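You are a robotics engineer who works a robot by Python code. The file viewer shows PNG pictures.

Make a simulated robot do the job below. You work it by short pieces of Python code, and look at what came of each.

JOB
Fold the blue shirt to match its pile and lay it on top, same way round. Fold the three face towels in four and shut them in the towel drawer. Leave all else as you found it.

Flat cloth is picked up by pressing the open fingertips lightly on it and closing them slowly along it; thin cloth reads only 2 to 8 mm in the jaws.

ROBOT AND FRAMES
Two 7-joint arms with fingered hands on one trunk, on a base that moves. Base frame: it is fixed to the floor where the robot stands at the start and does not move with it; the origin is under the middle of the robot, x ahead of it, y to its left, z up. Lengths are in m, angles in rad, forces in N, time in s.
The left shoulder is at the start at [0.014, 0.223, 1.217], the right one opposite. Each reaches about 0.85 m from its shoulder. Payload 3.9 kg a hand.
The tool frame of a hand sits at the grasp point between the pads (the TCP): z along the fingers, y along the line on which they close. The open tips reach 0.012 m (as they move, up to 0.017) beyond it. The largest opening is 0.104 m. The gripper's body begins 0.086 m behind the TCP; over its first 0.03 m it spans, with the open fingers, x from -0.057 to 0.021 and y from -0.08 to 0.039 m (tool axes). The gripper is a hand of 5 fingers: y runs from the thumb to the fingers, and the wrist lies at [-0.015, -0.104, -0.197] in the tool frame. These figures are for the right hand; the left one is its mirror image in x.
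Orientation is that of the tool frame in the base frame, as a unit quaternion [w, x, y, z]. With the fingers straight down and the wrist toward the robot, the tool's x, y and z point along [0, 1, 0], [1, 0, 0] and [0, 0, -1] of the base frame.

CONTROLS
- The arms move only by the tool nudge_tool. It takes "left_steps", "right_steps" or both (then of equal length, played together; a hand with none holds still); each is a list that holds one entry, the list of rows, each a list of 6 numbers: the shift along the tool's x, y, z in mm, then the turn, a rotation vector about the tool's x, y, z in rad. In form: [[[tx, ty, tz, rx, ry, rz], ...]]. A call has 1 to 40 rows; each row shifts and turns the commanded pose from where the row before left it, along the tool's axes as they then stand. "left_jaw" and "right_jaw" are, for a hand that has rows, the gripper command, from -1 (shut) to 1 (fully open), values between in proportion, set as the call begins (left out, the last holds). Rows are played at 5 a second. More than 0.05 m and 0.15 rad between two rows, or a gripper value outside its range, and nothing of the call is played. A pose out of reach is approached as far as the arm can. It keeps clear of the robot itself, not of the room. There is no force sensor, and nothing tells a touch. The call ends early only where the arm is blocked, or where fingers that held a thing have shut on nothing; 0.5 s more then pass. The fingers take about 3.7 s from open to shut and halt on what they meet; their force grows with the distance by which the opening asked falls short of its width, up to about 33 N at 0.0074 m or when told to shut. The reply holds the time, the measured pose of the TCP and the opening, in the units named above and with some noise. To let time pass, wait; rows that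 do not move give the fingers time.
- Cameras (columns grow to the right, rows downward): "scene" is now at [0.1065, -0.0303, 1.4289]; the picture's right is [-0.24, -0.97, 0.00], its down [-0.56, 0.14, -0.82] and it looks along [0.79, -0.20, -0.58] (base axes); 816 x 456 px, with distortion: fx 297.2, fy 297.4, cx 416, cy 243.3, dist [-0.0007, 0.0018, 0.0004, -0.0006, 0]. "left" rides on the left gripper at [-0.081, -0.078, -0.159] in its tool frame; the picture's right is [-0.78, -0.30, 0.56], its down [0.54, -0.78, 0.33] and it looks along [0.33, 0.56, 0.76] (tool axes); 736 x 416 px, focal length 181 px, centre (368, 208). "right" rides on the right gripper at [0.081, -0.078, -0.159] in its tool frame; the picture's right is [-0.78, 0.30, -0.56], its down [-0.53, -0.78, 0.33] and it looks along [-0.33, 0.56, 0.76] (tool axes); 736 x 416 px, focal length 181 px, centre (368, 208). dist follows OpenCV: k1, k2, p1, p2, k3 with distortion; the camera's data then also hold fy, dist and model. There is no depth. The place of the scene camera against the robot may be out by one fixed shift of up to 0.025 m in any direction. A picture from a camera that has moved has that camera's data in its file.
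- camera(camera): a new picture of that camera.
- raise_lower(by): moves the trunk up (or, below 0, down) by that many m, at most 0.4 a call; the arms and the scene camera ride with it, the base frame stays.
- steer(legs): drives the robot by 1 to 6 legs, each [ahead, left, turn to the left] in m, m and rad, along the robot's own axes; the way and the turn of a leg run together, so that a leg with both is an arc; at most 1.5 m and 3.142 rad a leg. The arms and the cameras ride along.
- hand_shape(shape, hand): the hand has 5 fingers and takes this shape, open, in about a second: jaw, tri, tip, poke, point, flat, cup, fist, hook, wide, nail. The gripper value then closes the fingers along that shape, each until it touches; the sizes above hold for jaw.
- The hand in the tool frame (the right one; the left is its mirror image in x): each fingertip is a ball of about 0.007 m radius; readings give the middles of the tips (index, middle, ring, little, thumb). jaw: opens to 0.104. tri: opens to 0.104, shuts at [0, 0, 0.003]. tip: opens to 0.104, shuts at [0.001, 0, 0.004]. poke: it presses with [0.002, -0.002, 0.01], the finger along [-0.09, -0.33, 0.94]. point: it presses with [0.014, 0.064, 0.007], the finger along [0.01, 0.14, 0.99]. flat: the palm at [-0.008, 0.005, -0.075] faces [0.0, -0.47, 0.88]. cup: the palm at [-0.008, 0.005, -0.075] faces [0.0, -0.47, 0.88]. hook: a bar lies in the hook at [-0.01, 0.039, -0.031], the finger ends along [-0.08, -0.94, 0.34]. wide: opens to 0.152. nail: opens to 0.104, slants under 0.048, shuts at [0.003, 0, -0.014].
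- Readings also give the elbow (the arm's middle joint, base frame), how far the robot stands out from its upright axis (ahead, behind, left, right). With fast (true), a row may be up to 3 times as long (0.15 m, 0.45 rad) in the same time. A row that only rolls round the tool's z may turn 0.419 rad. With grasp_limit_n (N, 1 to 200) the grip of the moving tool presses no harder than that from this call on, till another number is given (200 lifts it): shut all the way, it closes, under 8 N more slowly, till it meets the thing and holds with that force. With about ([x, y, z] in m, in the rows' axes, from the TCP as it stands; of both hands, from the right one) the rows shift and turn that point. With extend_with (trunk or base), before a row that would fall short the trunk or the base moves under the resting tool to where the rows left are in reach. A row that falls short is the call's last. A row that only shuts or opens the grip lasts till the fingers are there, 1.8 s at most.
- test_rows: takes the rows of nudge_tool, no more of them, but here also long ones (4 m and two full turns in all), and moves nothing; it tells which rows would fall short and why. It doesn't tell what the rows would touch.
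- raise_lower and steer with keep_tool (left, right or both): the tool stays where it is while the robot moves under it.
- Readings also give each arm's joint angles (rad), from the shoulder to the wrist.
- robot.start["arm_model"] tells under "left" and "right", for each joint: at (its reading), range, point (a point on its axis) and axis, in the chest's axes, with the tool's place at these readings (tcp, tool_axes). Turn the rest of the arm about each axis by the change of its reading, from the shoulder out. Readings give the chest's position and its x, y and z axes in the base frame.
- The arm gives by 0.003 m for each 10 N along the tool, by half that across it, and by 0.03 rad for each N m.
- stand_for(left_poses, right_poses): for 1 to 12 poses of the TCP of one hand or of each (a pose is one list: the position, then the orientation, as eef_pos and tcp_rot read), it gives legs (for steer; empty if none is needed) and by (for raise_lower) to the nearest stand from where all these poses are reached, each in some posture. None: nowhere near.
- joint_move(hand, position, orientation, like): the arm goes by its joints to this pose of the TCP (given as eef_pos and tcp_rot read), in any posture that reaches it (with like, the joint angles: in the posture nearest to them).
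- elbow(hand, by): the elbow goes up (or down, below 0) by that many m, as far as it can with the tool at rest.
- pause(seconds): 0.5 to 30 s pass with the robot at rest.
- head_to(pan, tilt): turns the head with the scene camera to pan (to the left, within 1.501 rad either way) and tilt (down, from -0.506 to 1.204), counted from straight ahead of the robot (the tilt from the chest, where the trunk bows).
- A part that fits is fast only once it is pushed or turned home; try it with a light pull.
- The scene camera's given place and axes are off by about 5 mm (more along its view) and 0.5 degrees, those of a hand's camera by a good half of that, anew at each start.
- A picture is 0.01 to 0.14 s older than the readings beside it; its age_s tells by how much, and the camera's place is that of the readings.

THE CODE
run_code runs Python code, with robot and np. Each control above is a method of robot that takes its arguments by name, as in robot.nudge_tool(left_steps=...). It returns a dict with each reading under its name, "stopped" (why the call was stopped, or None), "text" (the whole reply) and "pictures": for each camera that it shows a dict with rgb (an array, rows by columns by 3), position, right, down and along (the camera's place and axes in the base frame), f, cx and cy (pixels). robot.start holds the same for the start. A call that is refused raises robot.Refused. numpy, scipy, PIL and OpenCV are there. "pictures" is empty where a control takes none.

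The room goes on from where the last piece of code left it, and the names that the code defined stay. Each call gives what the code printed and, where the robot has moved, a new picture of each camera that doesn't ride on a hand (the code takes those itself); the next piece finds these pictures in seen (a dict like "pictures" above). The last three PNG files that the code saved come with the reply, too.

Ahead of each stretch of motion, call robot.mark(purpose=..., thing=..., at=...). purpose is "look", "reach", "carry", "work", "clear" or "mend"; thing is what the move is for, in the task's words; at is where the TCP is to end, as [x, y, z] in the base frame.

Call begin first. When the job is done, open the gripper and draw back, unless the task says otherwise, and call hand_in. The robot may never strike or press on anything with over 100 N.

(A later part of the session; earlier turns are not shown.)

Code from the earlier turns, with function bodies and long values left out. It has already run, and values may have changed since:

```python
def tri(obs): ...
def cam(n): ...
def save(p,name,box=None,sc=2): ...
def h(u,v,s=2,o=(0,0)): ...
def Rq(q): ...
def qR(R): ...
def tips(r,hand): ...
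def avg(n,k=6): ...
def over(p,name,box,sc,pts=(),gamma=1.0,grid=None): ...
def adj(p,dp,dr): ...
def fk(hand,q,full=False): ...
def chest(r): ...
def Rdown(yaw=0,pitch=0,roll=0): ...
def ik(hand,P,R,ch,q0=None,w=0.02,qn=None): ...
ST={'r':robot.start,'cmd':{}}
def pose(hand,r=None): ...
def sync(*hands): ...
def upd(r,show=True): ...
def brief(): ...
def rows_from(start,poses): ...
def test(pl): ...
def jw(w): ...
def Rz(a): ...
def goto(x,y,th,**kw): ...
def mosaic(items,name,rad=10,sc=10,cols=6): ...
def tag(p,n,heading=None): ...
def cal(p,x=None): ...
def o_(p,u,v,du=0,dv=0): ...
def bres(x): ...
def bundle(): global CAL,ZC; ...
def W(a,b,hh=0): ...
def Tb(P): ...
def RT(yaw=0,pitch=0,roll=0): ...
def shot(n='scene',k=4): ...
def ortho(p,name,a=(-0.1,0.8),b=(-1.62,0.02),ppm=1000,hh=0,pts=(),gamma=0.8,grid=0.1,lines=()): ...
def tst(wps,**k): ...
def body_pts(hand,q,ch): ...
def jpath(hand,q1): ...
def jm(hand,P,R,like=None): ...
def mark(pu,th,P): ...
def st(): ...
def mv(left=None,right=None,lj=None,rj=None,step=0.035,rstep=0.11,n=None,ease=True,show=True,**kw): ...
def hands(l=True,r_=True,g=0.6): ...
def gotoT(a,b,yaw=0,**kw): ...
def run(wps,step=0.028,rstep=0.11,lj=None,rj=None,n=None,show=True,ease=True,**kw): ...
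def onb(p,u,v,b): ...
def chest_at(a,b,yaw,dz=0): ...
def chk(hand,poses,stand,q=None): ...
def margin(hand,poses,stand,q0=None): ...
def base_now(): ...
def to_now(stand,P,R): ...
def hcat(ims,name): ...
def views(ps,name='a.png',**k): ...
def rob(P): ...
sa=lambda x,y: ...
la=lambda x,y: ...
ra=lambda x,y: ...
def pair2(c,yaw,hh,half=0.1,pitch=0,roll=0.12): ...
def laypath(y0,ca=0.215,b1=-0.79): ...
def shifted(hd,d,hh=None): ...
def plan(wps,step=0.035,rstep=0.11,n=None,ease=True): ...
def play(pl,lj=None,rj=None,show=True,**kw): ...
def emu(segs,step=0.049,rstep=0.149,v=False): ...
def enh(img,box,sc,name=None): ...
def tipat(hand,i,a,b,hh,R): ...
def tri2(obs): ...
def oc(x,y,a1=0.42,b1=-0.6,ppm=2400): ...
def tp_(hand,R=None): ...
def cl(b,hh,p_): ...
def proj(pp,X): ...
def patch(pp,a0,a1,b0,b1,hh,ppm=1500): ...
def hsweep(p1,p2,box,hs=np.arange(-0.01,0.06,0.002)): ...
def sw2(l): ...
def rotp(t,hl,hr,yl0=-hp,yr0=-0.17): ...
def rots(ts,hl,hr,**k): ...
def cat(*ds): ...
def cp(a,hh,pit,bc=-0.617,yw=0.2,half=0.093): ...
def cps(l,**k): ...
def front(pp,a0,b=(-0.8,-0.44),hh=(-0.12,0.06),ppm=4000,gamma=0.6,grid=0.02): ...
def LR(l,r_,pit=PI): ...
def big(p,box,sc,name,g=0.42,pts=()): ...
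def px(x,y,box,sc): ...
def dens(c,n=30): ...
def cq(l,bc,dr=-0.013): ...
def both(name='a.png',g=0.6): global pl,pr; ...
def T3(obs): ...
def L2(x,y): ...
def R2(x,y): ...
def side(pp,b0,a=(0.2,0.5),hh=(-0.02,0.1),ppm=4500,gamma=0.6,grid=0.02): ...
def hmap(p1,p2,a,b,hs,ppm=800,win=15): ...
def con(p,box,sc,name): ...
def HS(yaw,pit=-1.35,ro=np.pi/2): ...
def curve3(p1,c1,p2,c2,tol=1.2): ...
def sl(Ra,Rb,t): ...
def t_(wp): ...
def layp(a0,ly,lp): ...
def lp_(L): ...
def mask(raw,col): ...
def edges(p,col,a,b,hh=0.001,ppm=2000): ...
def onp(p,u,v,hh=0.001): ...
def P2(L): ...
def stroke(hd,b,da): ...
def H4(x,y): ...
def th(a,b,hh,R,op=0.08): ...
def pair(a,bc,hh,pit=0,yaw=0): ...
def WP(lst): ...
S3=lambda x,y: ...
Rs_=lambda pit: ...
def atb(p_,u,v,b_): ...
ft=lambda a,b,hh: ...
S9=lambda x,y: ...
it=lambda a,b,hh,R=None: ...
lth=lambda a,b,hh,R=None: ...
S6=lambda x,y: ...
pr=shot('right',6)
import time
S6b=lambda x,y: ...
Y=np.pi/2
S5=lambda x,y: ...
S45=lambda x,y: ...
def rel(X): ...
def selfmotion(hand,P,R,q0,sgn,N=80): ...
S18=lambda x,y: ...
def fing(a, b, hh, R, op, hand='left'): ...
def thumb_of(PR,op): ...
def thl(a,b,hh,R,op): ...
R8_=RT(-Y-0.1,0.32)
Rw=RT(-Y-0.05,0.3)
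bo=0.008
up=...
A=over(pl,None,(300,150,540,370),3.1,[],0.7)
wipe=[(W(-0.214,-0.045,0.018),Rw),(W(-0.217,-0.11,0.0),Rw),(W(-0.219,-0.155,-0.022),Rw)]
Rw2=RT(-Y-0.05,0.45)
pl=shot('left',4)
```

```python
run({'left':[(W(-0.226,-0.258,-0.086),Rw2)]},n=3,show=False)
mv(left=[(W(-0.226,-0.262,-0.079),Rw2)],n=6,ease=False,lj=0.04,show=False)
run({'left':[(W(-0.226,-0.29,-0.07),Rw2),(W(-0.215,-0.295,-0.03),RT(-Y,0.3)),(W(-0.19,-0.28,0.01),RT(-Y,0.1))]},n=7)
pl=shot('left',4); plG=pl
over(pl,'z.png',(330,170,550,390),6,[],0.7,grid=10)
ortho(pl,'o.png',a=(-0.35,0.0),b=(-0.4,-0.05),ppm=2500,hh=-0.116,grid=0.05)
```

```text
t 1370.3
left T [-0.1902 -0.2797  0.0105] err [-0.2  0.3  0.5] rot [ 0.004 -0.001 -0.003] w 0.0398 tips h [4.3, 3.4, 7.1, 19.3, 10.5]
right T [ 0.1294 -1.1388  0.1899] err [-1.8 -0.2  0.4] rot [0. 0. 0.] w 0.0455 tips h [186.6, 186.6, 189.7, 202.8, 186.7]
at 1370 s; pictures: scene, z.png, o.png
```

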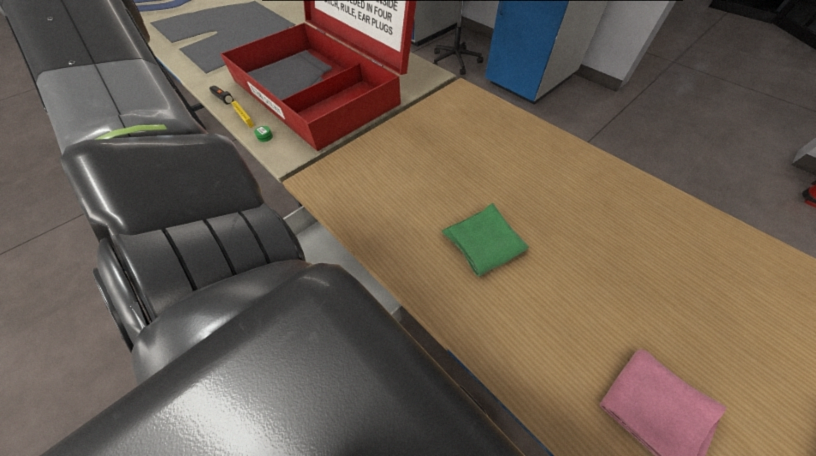

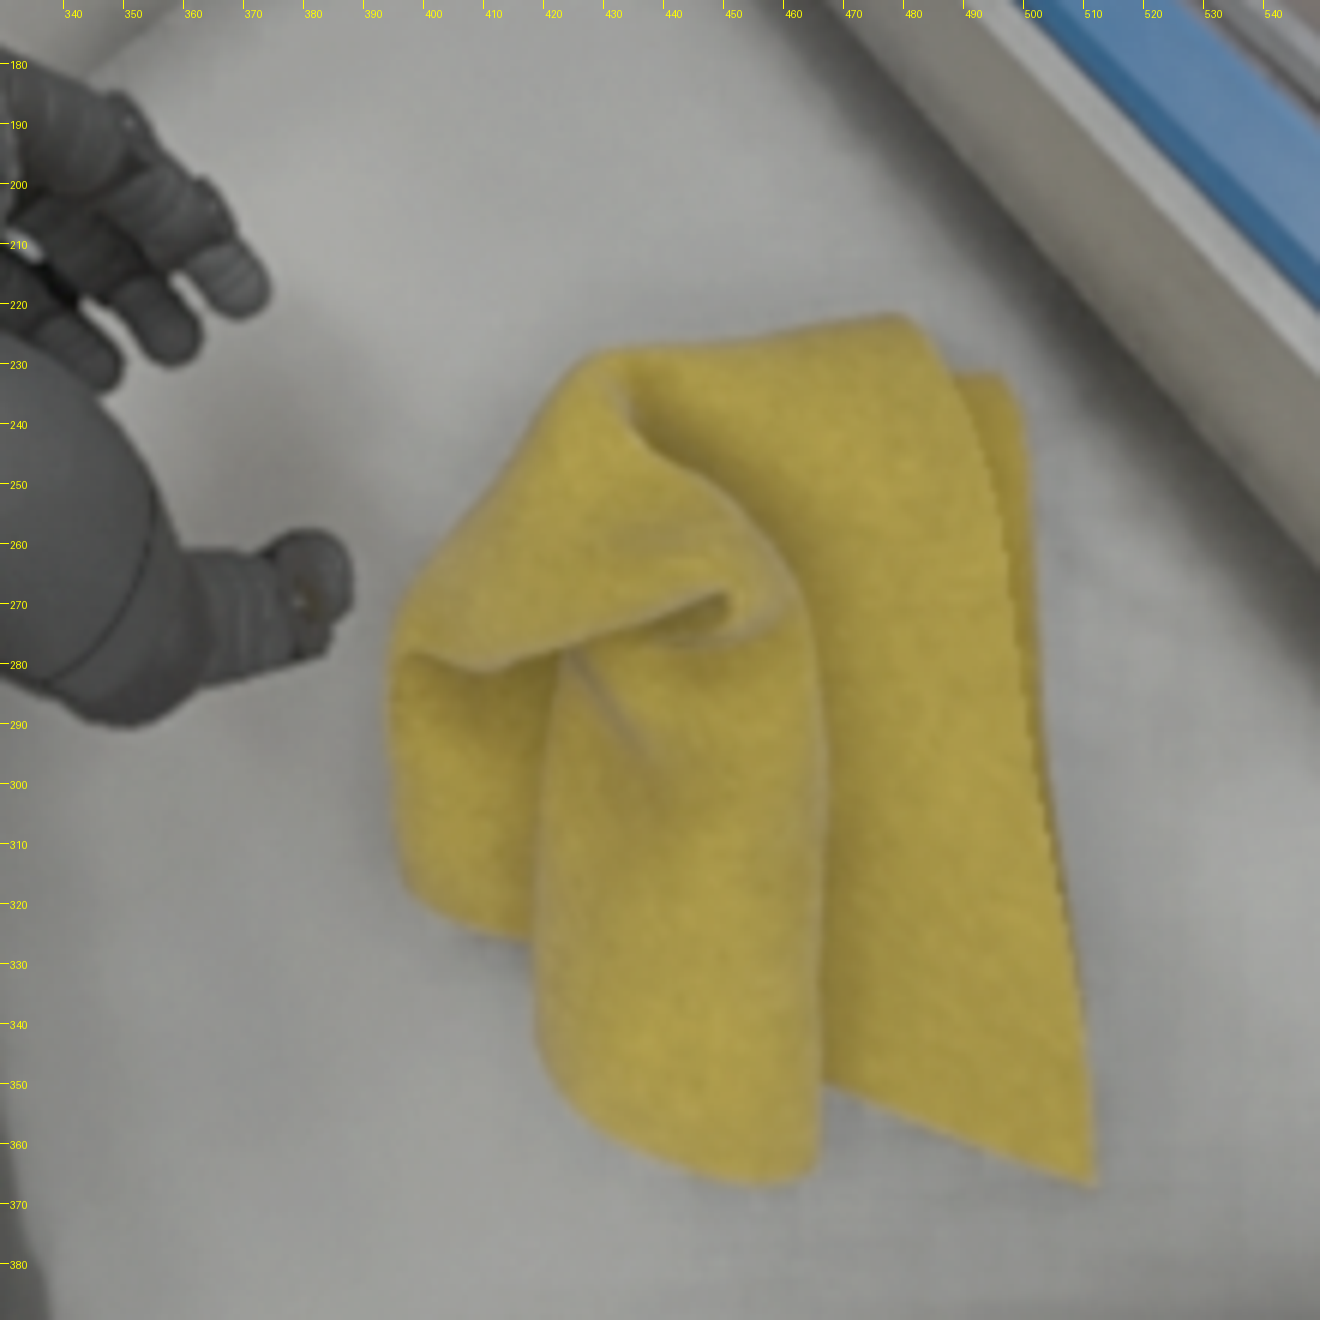

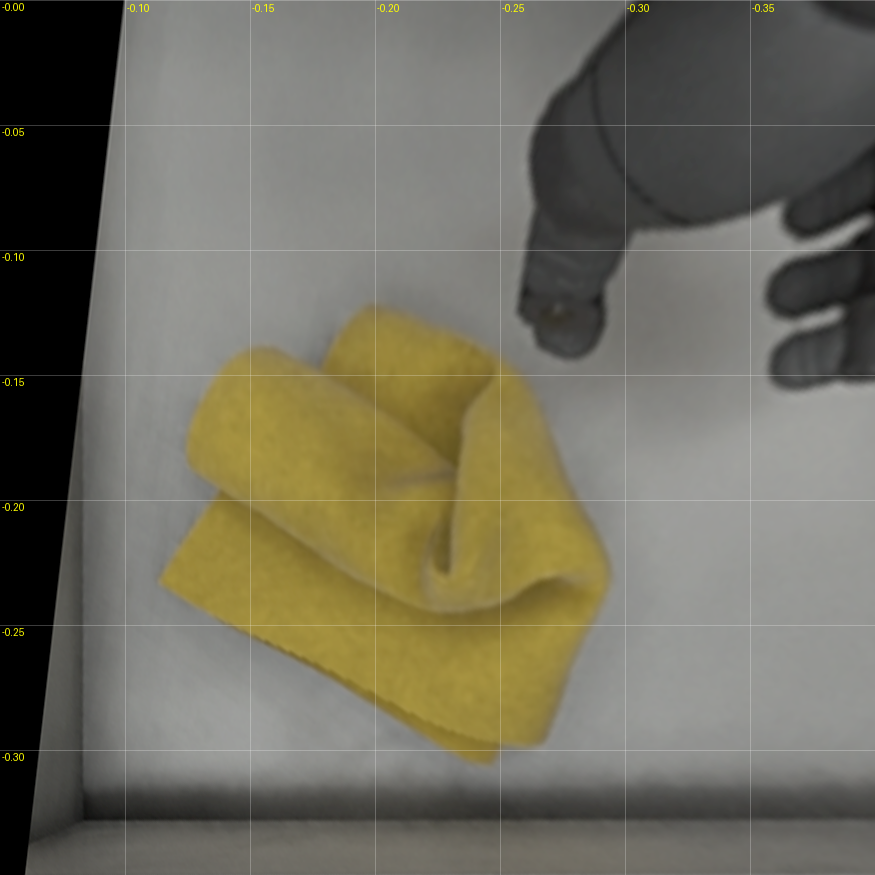

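```python
SC=(-0.25,-0.70,1.3)
def relT(stand,a,b):
    v=Rz(-stand[2])@np.array([a-stand[0],b-stand[1],0]); return np.round(v[:2],3)
PI=np.pi
for S_ in [(-0.25,-0.70,1.3),(-0.25,-0.72,1.1),(-0.24,-0.74,1.0)]:
    print(S_)
    g=[(W(0.255,-0.535,0.08),RT(2.6,0)),(W(0.255,-0.535,0.018),RT(2.6,0)),(W(0.035,-0.38,0.018),RT(1.3,0)),(W(0.0,-0.38,0.07),RT(2.2,0.3)),(W(-0.02,-0.38,0.0),RT(PI,0.8))]
    print(' green',emu([(S_,{'right':g})]))
    h_=[(W(0.05,-0.38,0.1),RT(2.5,0.3)),(W(-0.02,-0.38,0.0),RT(PI,0.8)),(W(-0.09,-0.38,-0.04),RT(PI,0.7)),(W(-0.14,-0.38,-0.09),RT(PI,0.5)),(W(-0.2,-0.38,-0.08),RT(PI,0.5))]
    print(' lay',emu([(S_,{'right':h_})]))
    h2=[(P+W(0,0.2,0)-W(0,0,0),R) for P,R in h_]
    print(' layL',emu([(S_,{'right':h2})]))
    pk=[(W(0.195,-0.96,0.1),RT(Y,0)),(W(0.195,-0.96,0.018),RT(Y,0)),(W(0.15,-0.65,0.018),RT(2.3,0)),(W(0.03,-0.38,0.018),RT(PI,0))]
    print(' pink',emu([(S_,{'right':pk})]))
```

```text
(-0.25, -0.7, 1.3)
 green (28, 'every row is in reach')
 lay (15, 'every row is in reach')
 layL (18, 'right hand would fall short: row 15, 16, 17, 18 (row 15: joint 4 at its end (1 is at the shoulder); short by 0.034 m and 0.052 rad; the last pose is in reach with the trunk moved by -0.15 m')
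 pink (24, 'right hand would fall short: row 4, 5, 6, 7, 8, 9, 10, 11, 12 (row 4: joint 2, 5 at its end (1 is at the shoulder); short by 0.022 m and 0.017 rad; another posture of the arm reaches the last pose')
(-0.25, -0.72, 1.1)
 green (29, 'every row is in reach')
 lay (16, 'every row is in reach')
 layL (20, 'right hand would fall short: row 10, 11, 12, 13, 14, 15, 16, 17, 18, 19, 20 (row 10: the arm is stretched; short by 0.013 m and 0.052 rad; no clear posture reaches the last pose from here; it does with the base 0.1 m ahead and 0.0 to the left and the trunk moved by -0.15')
 pink (22, 'every row is in reach')
(-0.24, -0.74, 1.0)
 green (30, 'every row is in reach')
 lay (18, 'every row is in reach')
 layL (21, 'right hand would fall short: row 10, 11, 12, 13, 14, 15, 16, 17, 18, 19, 20, 21 (row 10: the arm is stretched; short by 0.029 m and 0.07 rad; no clear posture reaches the last pose from here; it does with the base 0.071 m ahead and 0.071 to the left and the trunk moved by -0.3')
 pink (21, 'every row is in reach')
at 1370 s; pictures: scene
```

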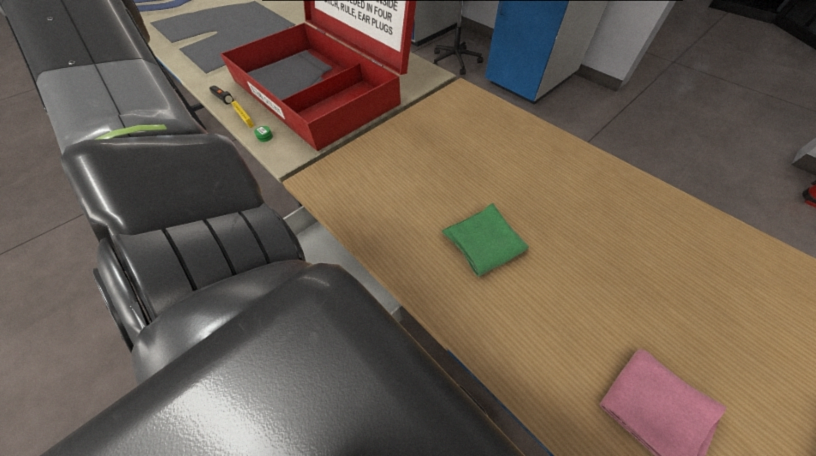

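```python
st()
ps=shot('scene',4)
over(ps,'a.png',(0,0,816,456),2,[],0.8)
both('b.png')
ortho(ps,'c.png',a=(-0.45,0.45),b=(-1.1,0.05),ppm=1100,hh=0.0)
```

```text
left T [-0.1902 -0.2797  0.0105] err [-0.2  0.3  0.5] rot [ 0.004 -0.001 -0.003] w 0.0398 tips h [4.3, 3.4, 7.1, 19.3, 10.5]
right T [ 0.1294 -1.1388  0.1899] err [-1.8 -0.2  0.4] rot [0. 0. 0.] w 0.0455 tips h [186.6, 186.6, 189.7, 202.8, 186.7]
at 1370 s; pictures: a.png, b.png, c.png
```

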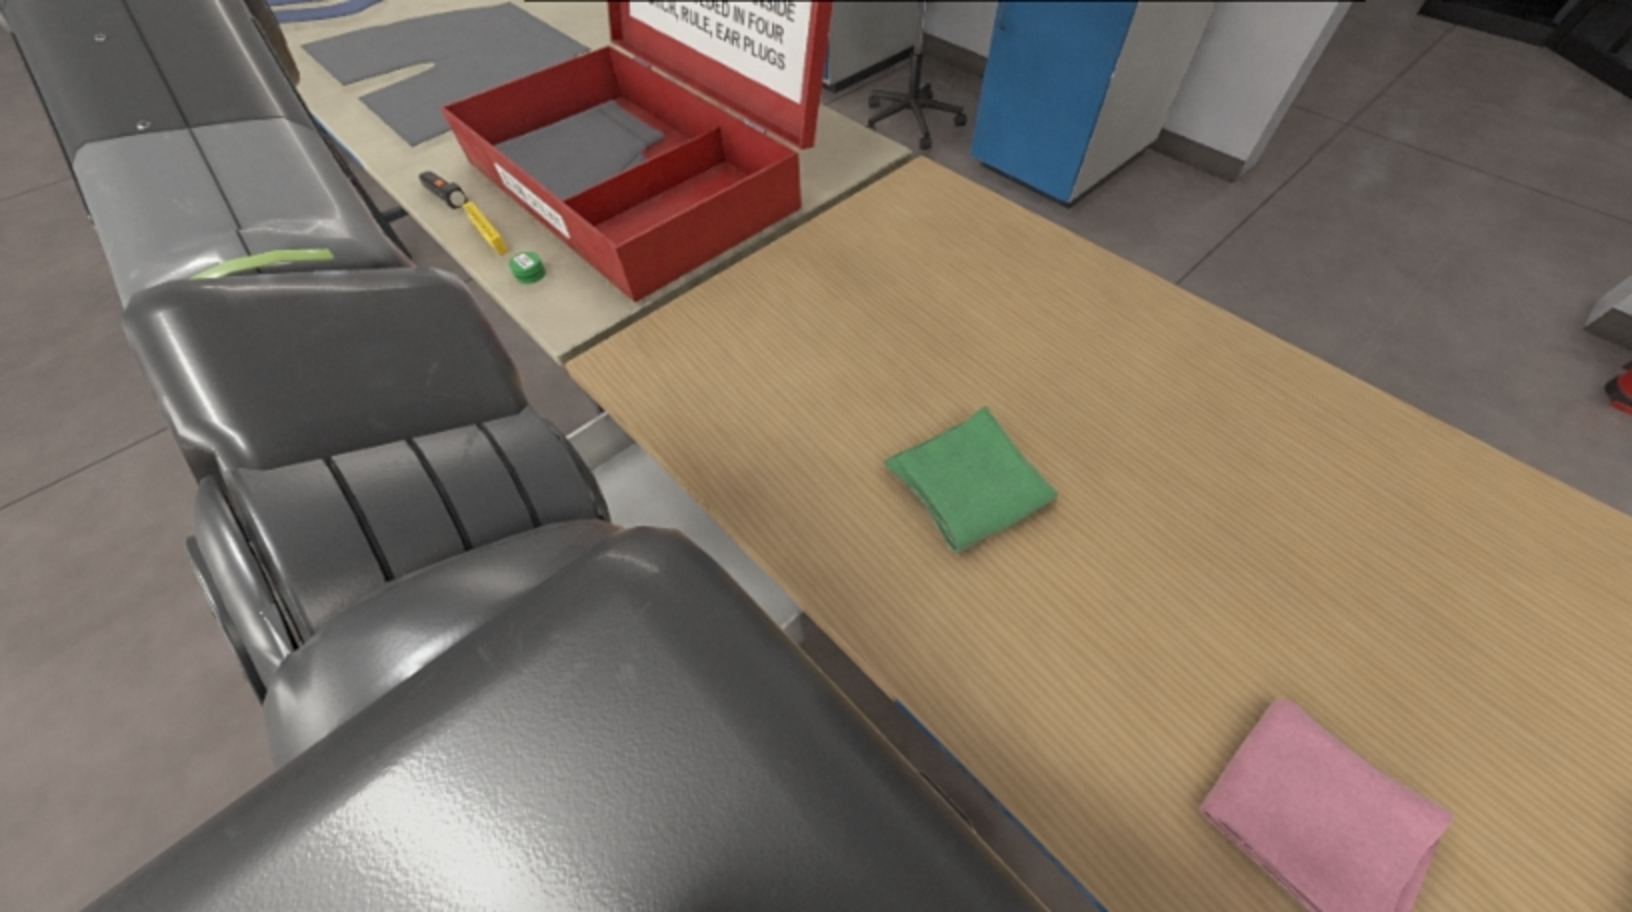

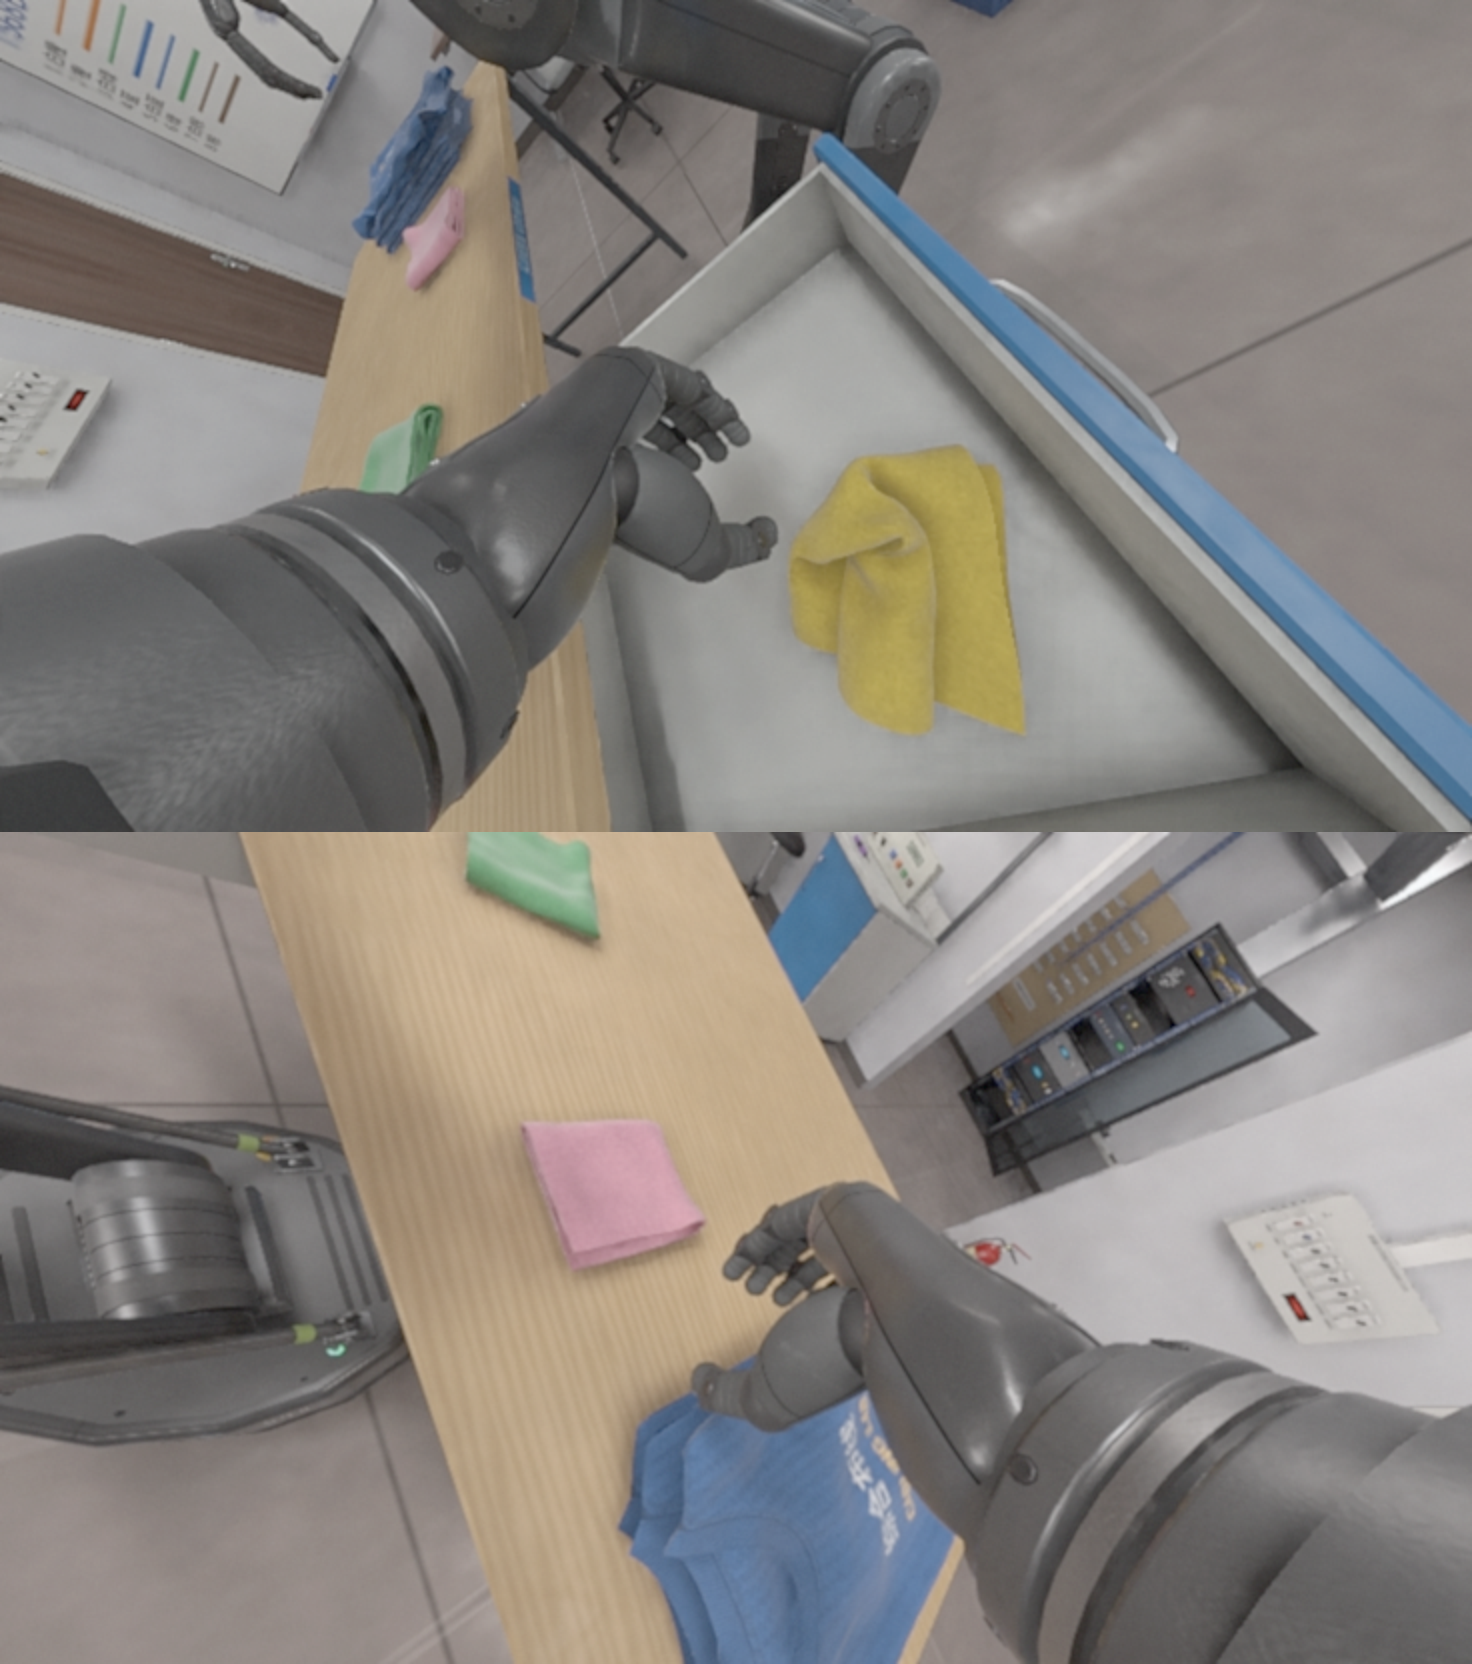

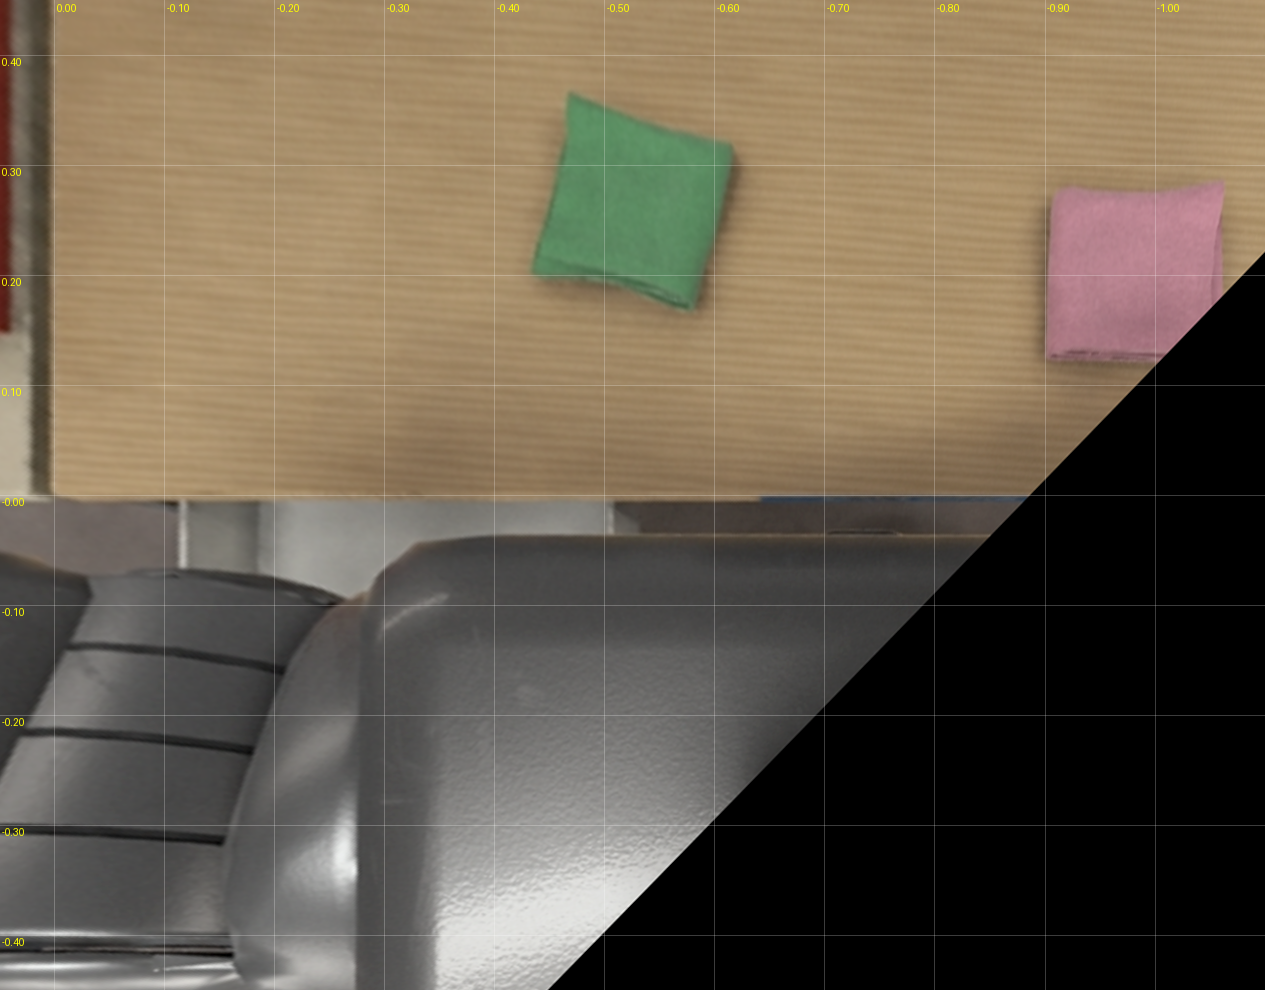

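```python
sync()
wl=[(W(-0.08,-0.30,0.11),RT(-1.3,0.05)),(W(0.137,-0.41,0.14),RT(-0.75,-0.1))]
print(t_({'left':wl}))
print(ST['r']['text'][-1500:])
```

```text
(16, 'every row is in reach')
time_s: 1370.3
left_eef_pos: [0.4831, -0.4566, 0.7945]
left_tcp_rot: [-0.052, 0.998, -0.031, 0.002]
left_width: 0.0398
left_shape: jaw
left_fingertips: [[-0.006, 0.027, 0.0034], [0.0104, 0.0274, 0.0043], [0.0274, 0.0289, 0.0004], [0.0418, 0.0295, -0.0119], [0.0001, -0.0282, 0.0029]]
left_joint angles: [-0.421, 1.92, -1.269, 1.89, 0.337, 0.574, -0.271]
left_elbow: [0.546, -0.402, 1.301]
right_eef_pos: [0.7511, -1.3332, 0.9739]
right_tcp_rot: [0.002, 0.449, 0.894, 0.001]
right_width: 0.0455
right_shape: jaw
right_fingertips: [[0.006, 0.0303, 0.0034], [-0.0104, 0.0307, 0.0034], [-0.0283, 0.0306, 0.0004], [-0.0424, 0.0318, -0.0127], [0.0002, -0.0311, 0.0031]]
right_joint angles: [0.841, 1.794, -1.108, 2.135, 1.874, -0.667, -0.517]
right_elbow: [0.397, -1.478, 1.262]
left joints allow a turn about the tool's z of: [1.222, -2.793]
trunk travel left (down, up): [-0.332, 0.059]
robot x, y, heading: [0.4515, -0.9328, -0.062]
stands out: [0.39, 0.35, 0.62, 0.61]
chest position: [0.4247, -0.9323, 1.2183]
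chest axes: [[0.9979, -0.0639, -0.0123], [0.0639, 0.998, -0.0002], [0.0123, -0.0006, 0.9999]]
head pan, tilt: [0.799, 1.002]
at 1370 s; pictures: scene
```

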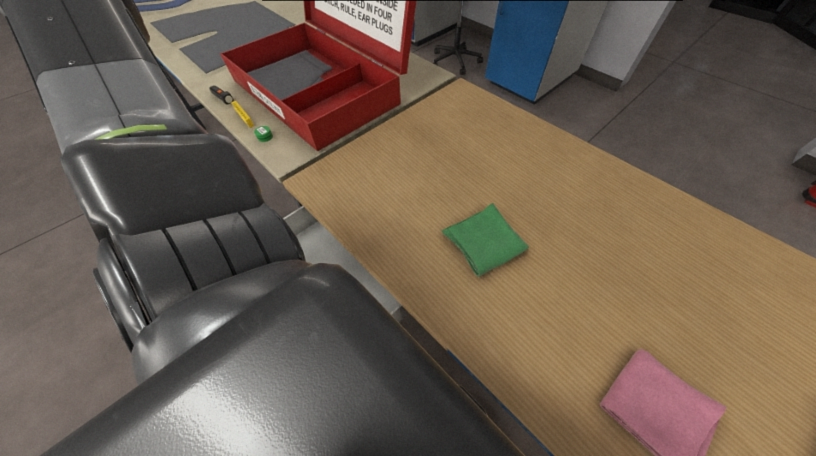

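```python
mark('clear','yellow face towel',wl[-1][0])
run({'left':wl},step=0.035,rstep=0.11)
mark('reach','green face towel',W(0.237,-0.605,0.19))
gotoT(-0.25,-0.72,1.1)
r=robot.head_to(pan=-0.1,tilt=1.0); upd(r,False); sync(); st()
ps=shot('scene',4)
over(ps,'a.png',(0,0,816,456),2,[],0.8)
both('b.png')
```

```text
t 1373.8
left T [ 0.1371 -0.4094  0.1397] err [ 0.1  0.6 -0.3] rot [-0.004  0.002 -0.   ] w 0.0398 tips h [139.1, 138.2, 142.1, 154.4, 133.9]
right T [ 0.13   -1.1391  0.1897] err [ 0.5 -0.3 -0.2] rot [0. 0. 0.] w 0.0455 tips h [186.4, 186.4, 189.5, 202.6, 186.5]
t 1377.1 stopped None base [0.3975, -0.8902, 1.043] chest [0.3849, -0.9176, 1.2184] out [0.4, 0.35, 0.57, 0.61]
  left [0.2619, -0.4338, 0.9236] w 0.0398 err [0. 0. 0.] q [-0.431, 2.176, -0.449, 2.128, 1.004, 0.288, 0.478] el [0.023, -0.55, 1.373]
  right [0.8892, -0.8063, 0.9736] w 0.0455 err [0. 0. 0.] q [0.841, 1.796, -1.108, 2.135, 1.874, -0.665, -0.517] el [0.859, -1.188, 1.263]
robot T [-0.2499 -0.7176] 1.1025
left T [-0.4125 -0.2699  0.1395] err [0. 0. 0.] rot [0. 0. 0.] w 0.0398 tips h [138.9, 138.0, 142.0, 154.2, 133.7]
right T [ 0.236  -0.6044  0.1897] err [0. 0. 0.] rot [0. 0. 0.] w 0.0455 tips h [186.4, 186.4, 189.5, 202.6, 186.5]
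at 1379 s; pictures: scene, a.png, b.png
```

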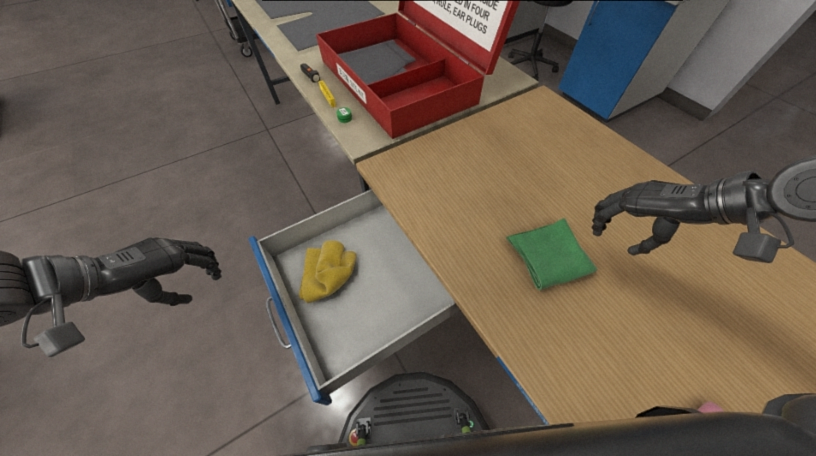

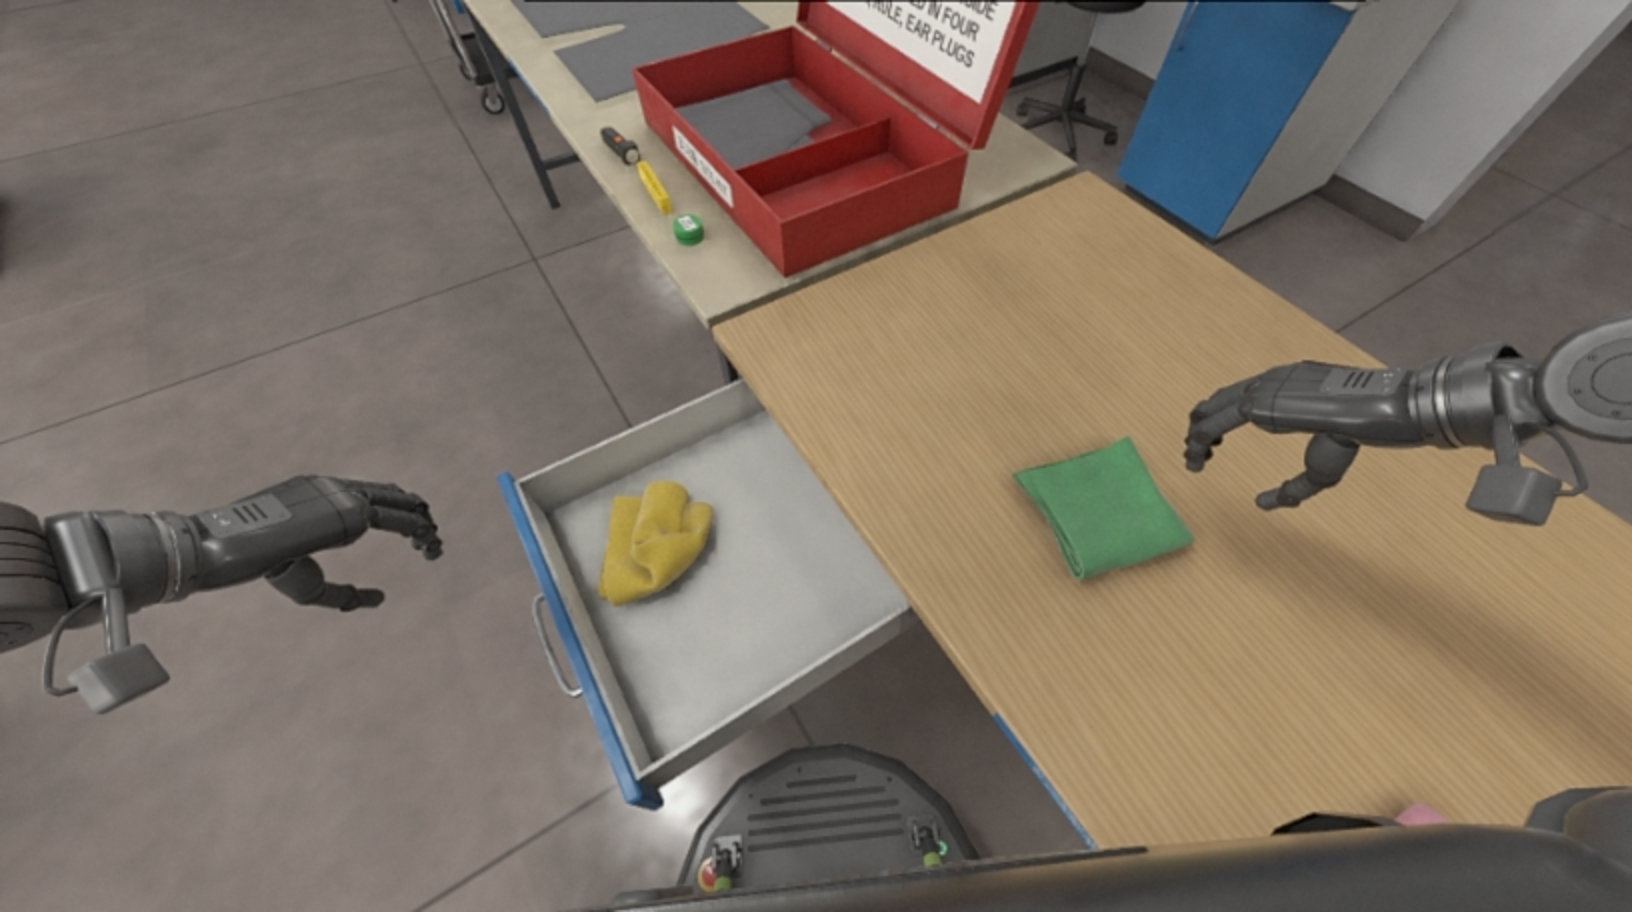

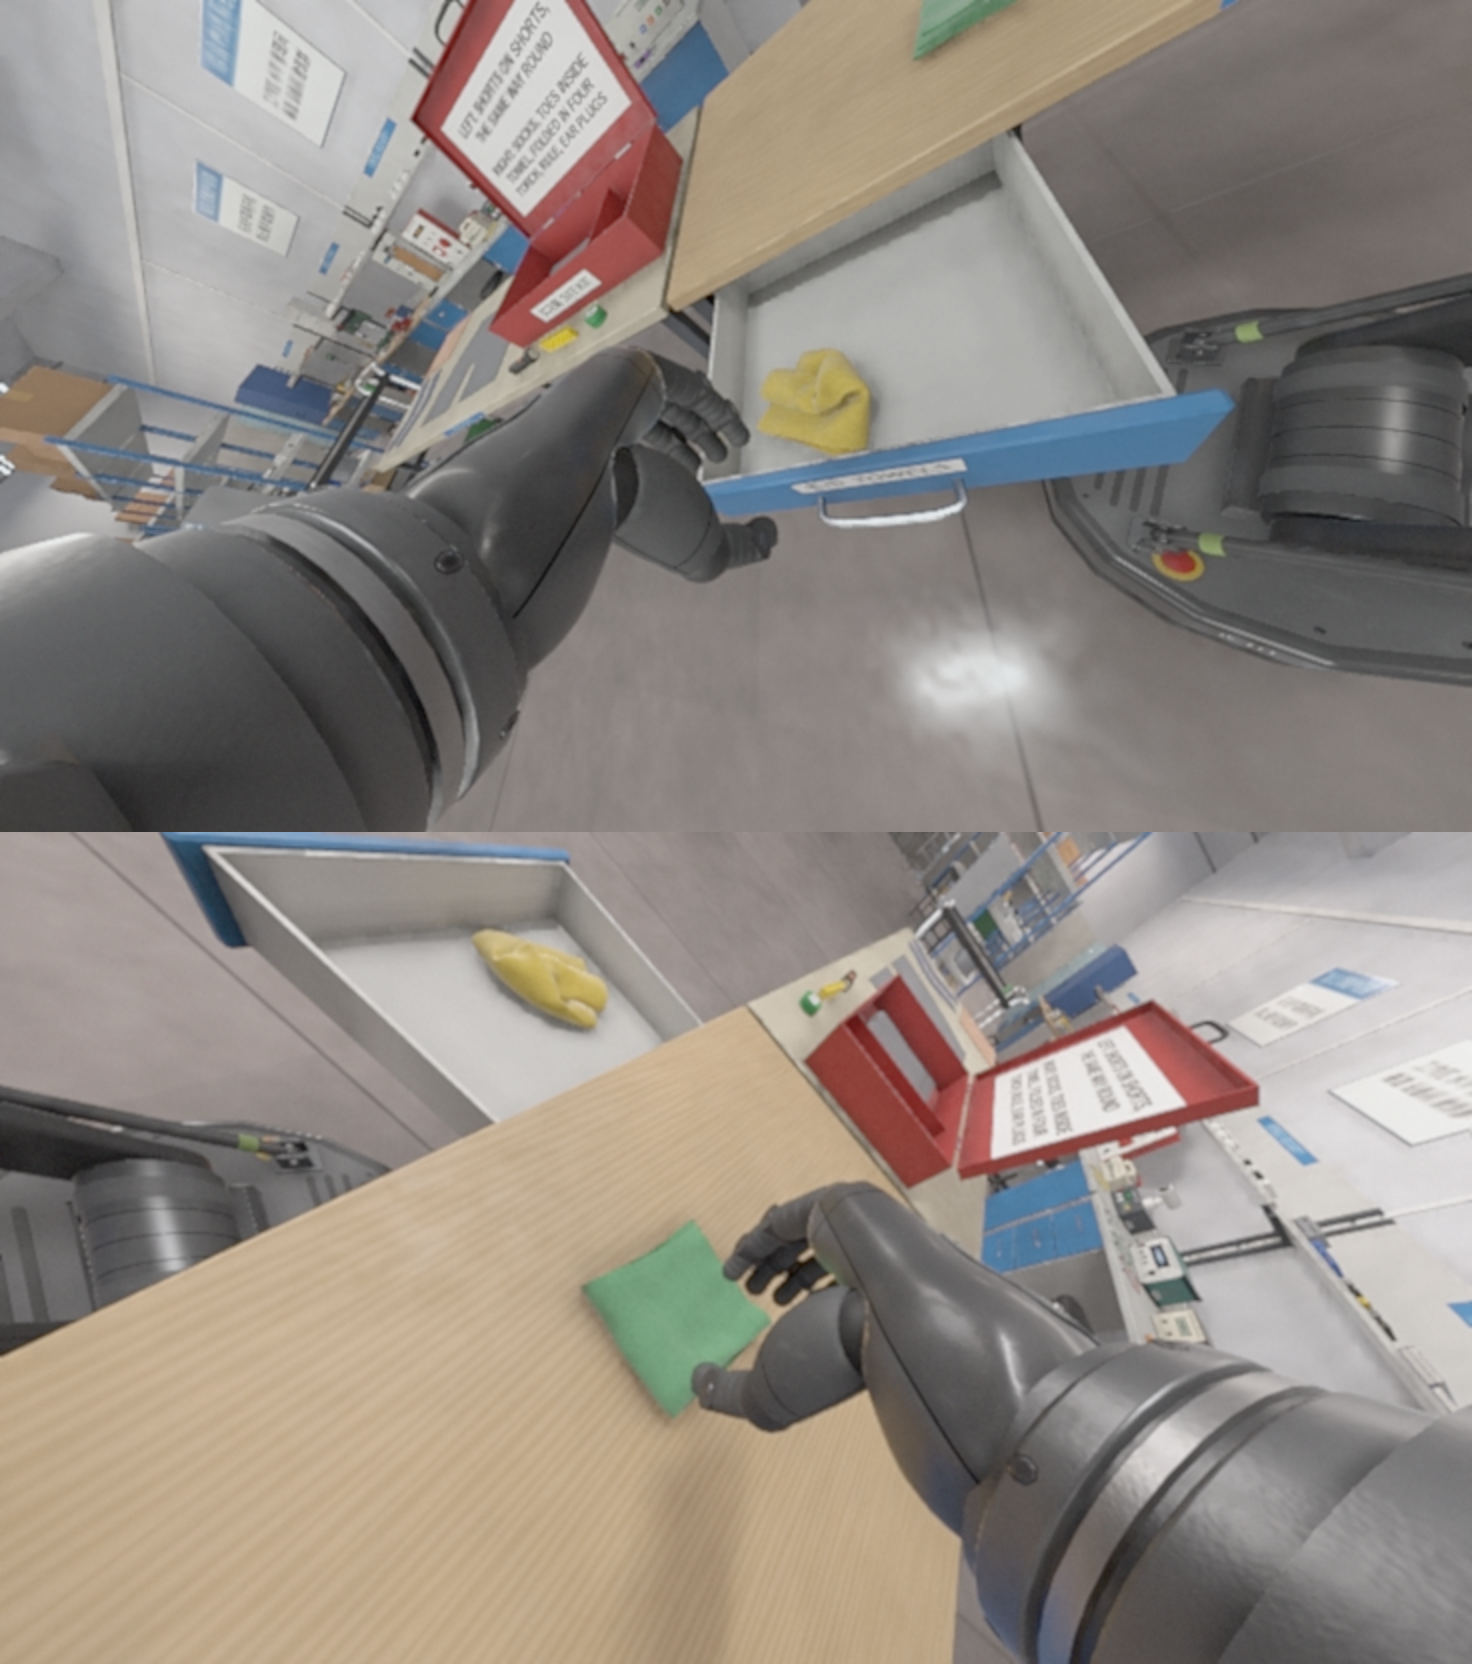

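```python
ortho(ps,'a.png',a=(-0.1,0.45),b=(-0.8,0.05),ppm=1500,hh=0.008,grid=0.05)
ortho(ps,'b.png',a=(-0.4,0.15),b=(-0.6,0.0),ppm=1800,hh=-0.116,grid=0.05)
ortho(pr,'c.png',a=(-0.1,0.45),b=(-0.8,0.05),ppm=1500,hh=0.008,grid=0.05)
```

```text
at 1379 s; pictures: a.png, b.png, c.png
```

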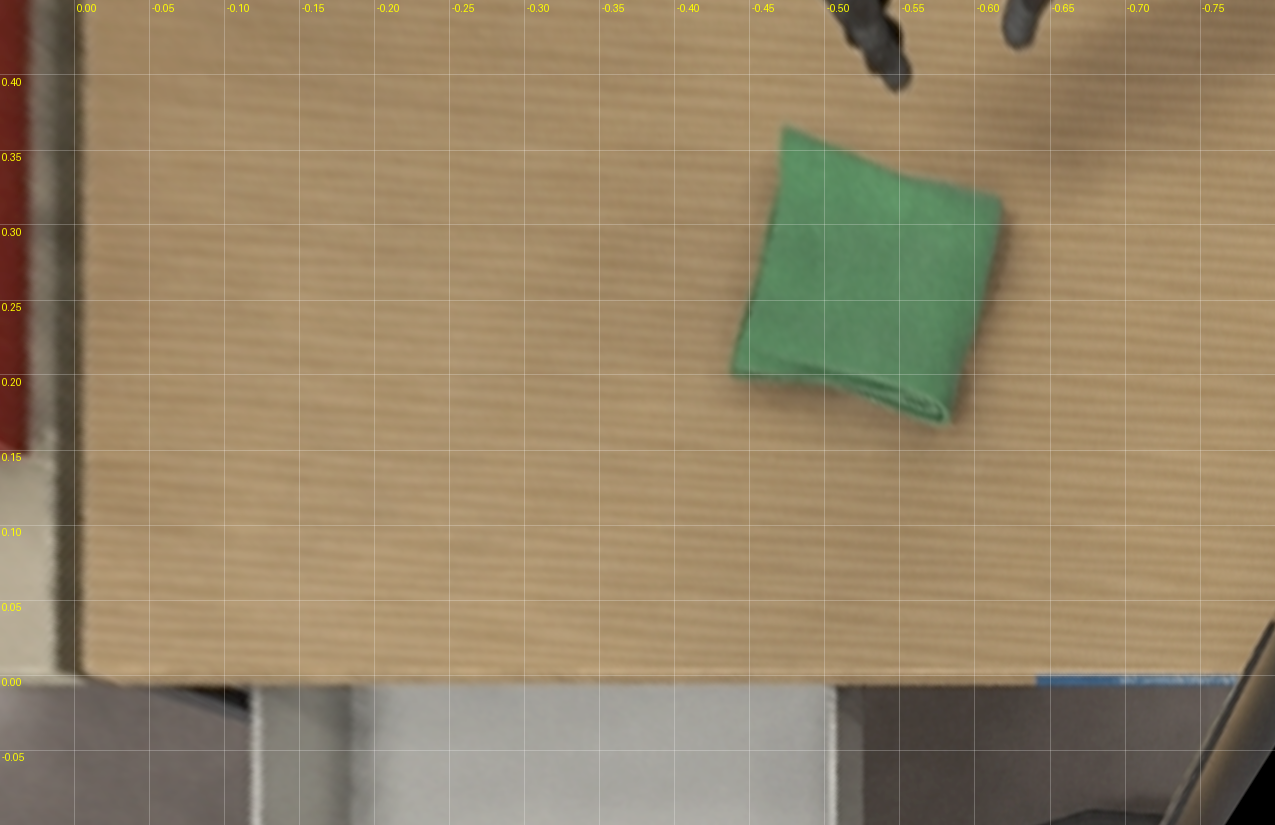

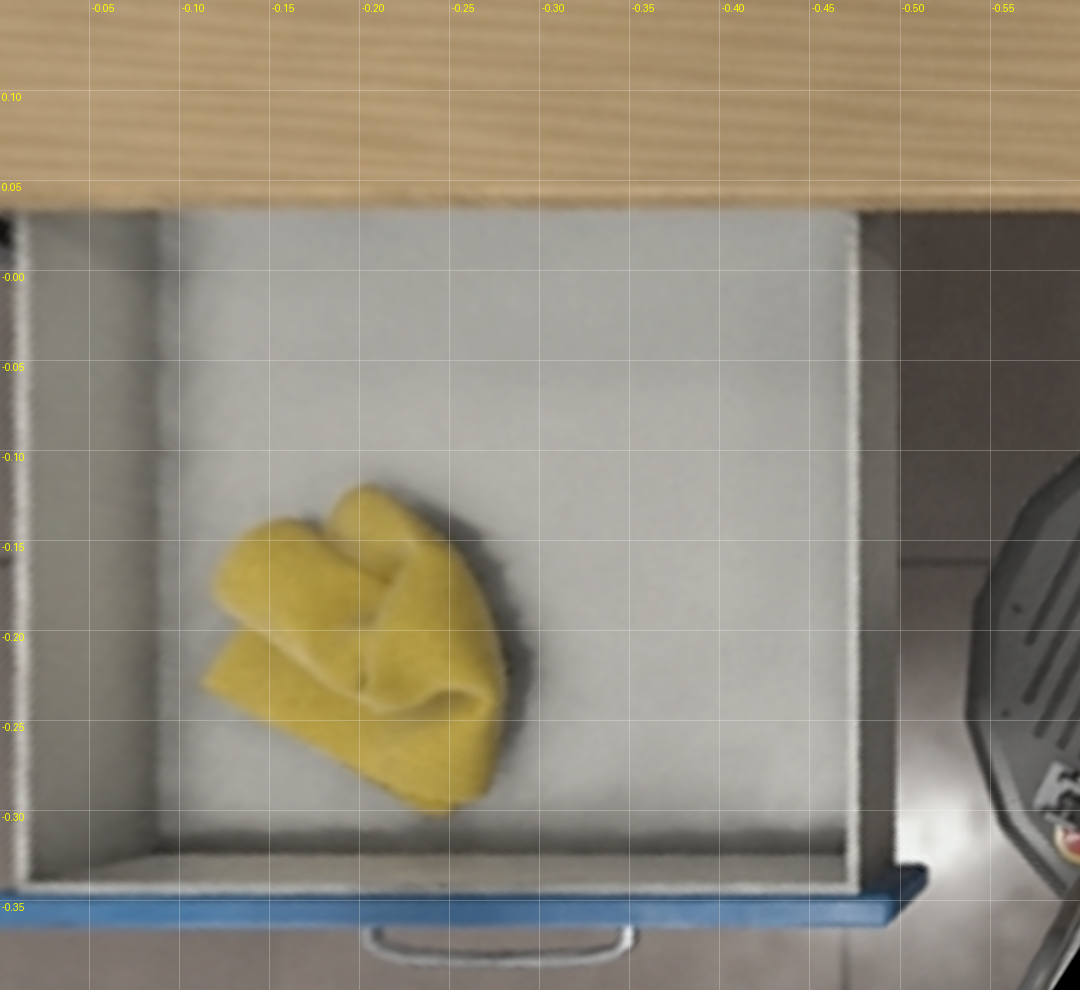

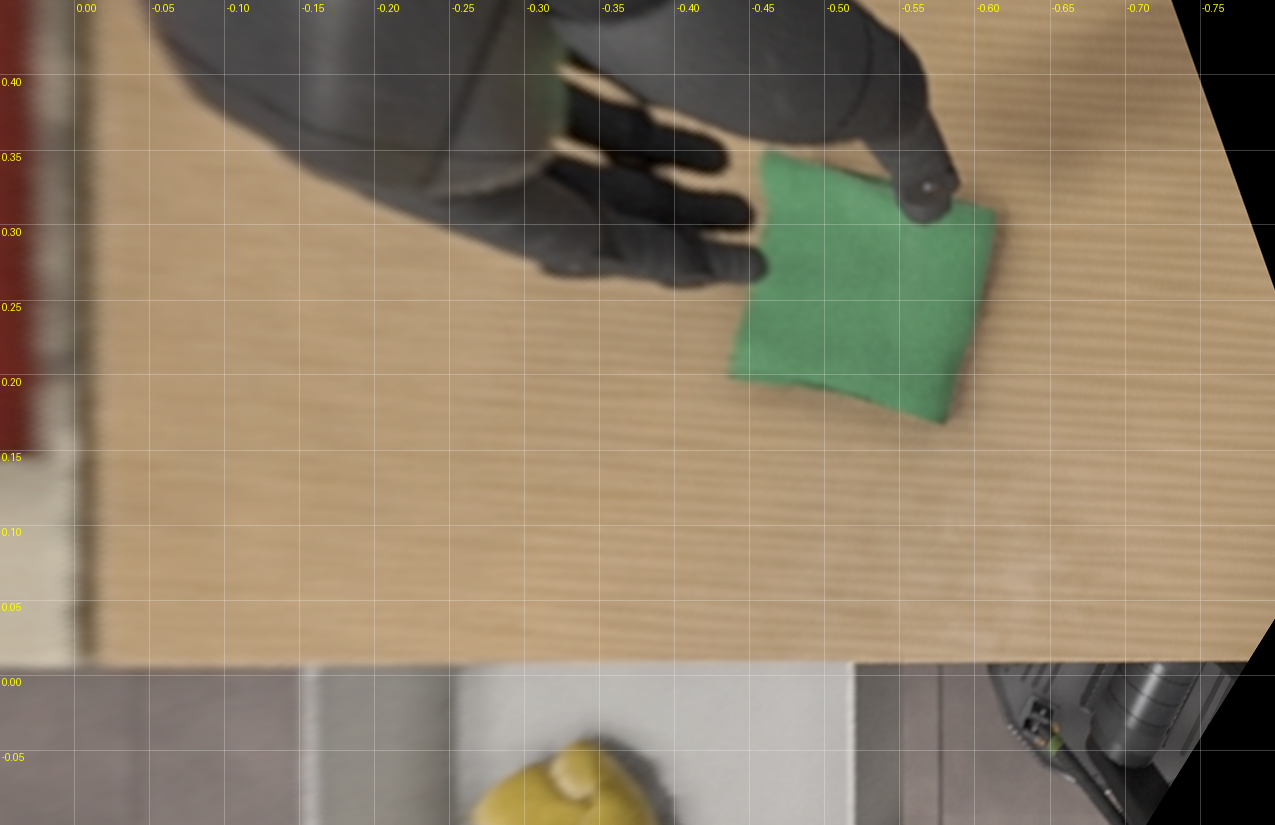

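```python
sync()
cg=np.array([0.259,-0.529])
for y0 in (2.6,2.75,2.9):
    y1=y0-1.336
    w=[(W(0.255,-0.54,0.07),RT(y0,0)),(W(cg[0],cg[1],0.018),RT(y0,0)),(W(0.16,-0.44,0.018),RT((y0+y1)/2-0.3,0)),(W(0.10,-0.395,0.018),RT(y1,0)),(W(0.035,-0.39,0.018),RT(y1,0))]
    print(y0,t_({'right':w}))
```

```text
2.6 (28, 'every row is in reach')
2.75 (29, 'every row is in reach')
2.9 (31, 'every row is in reach')
at 1379 s; pictures: scene
```

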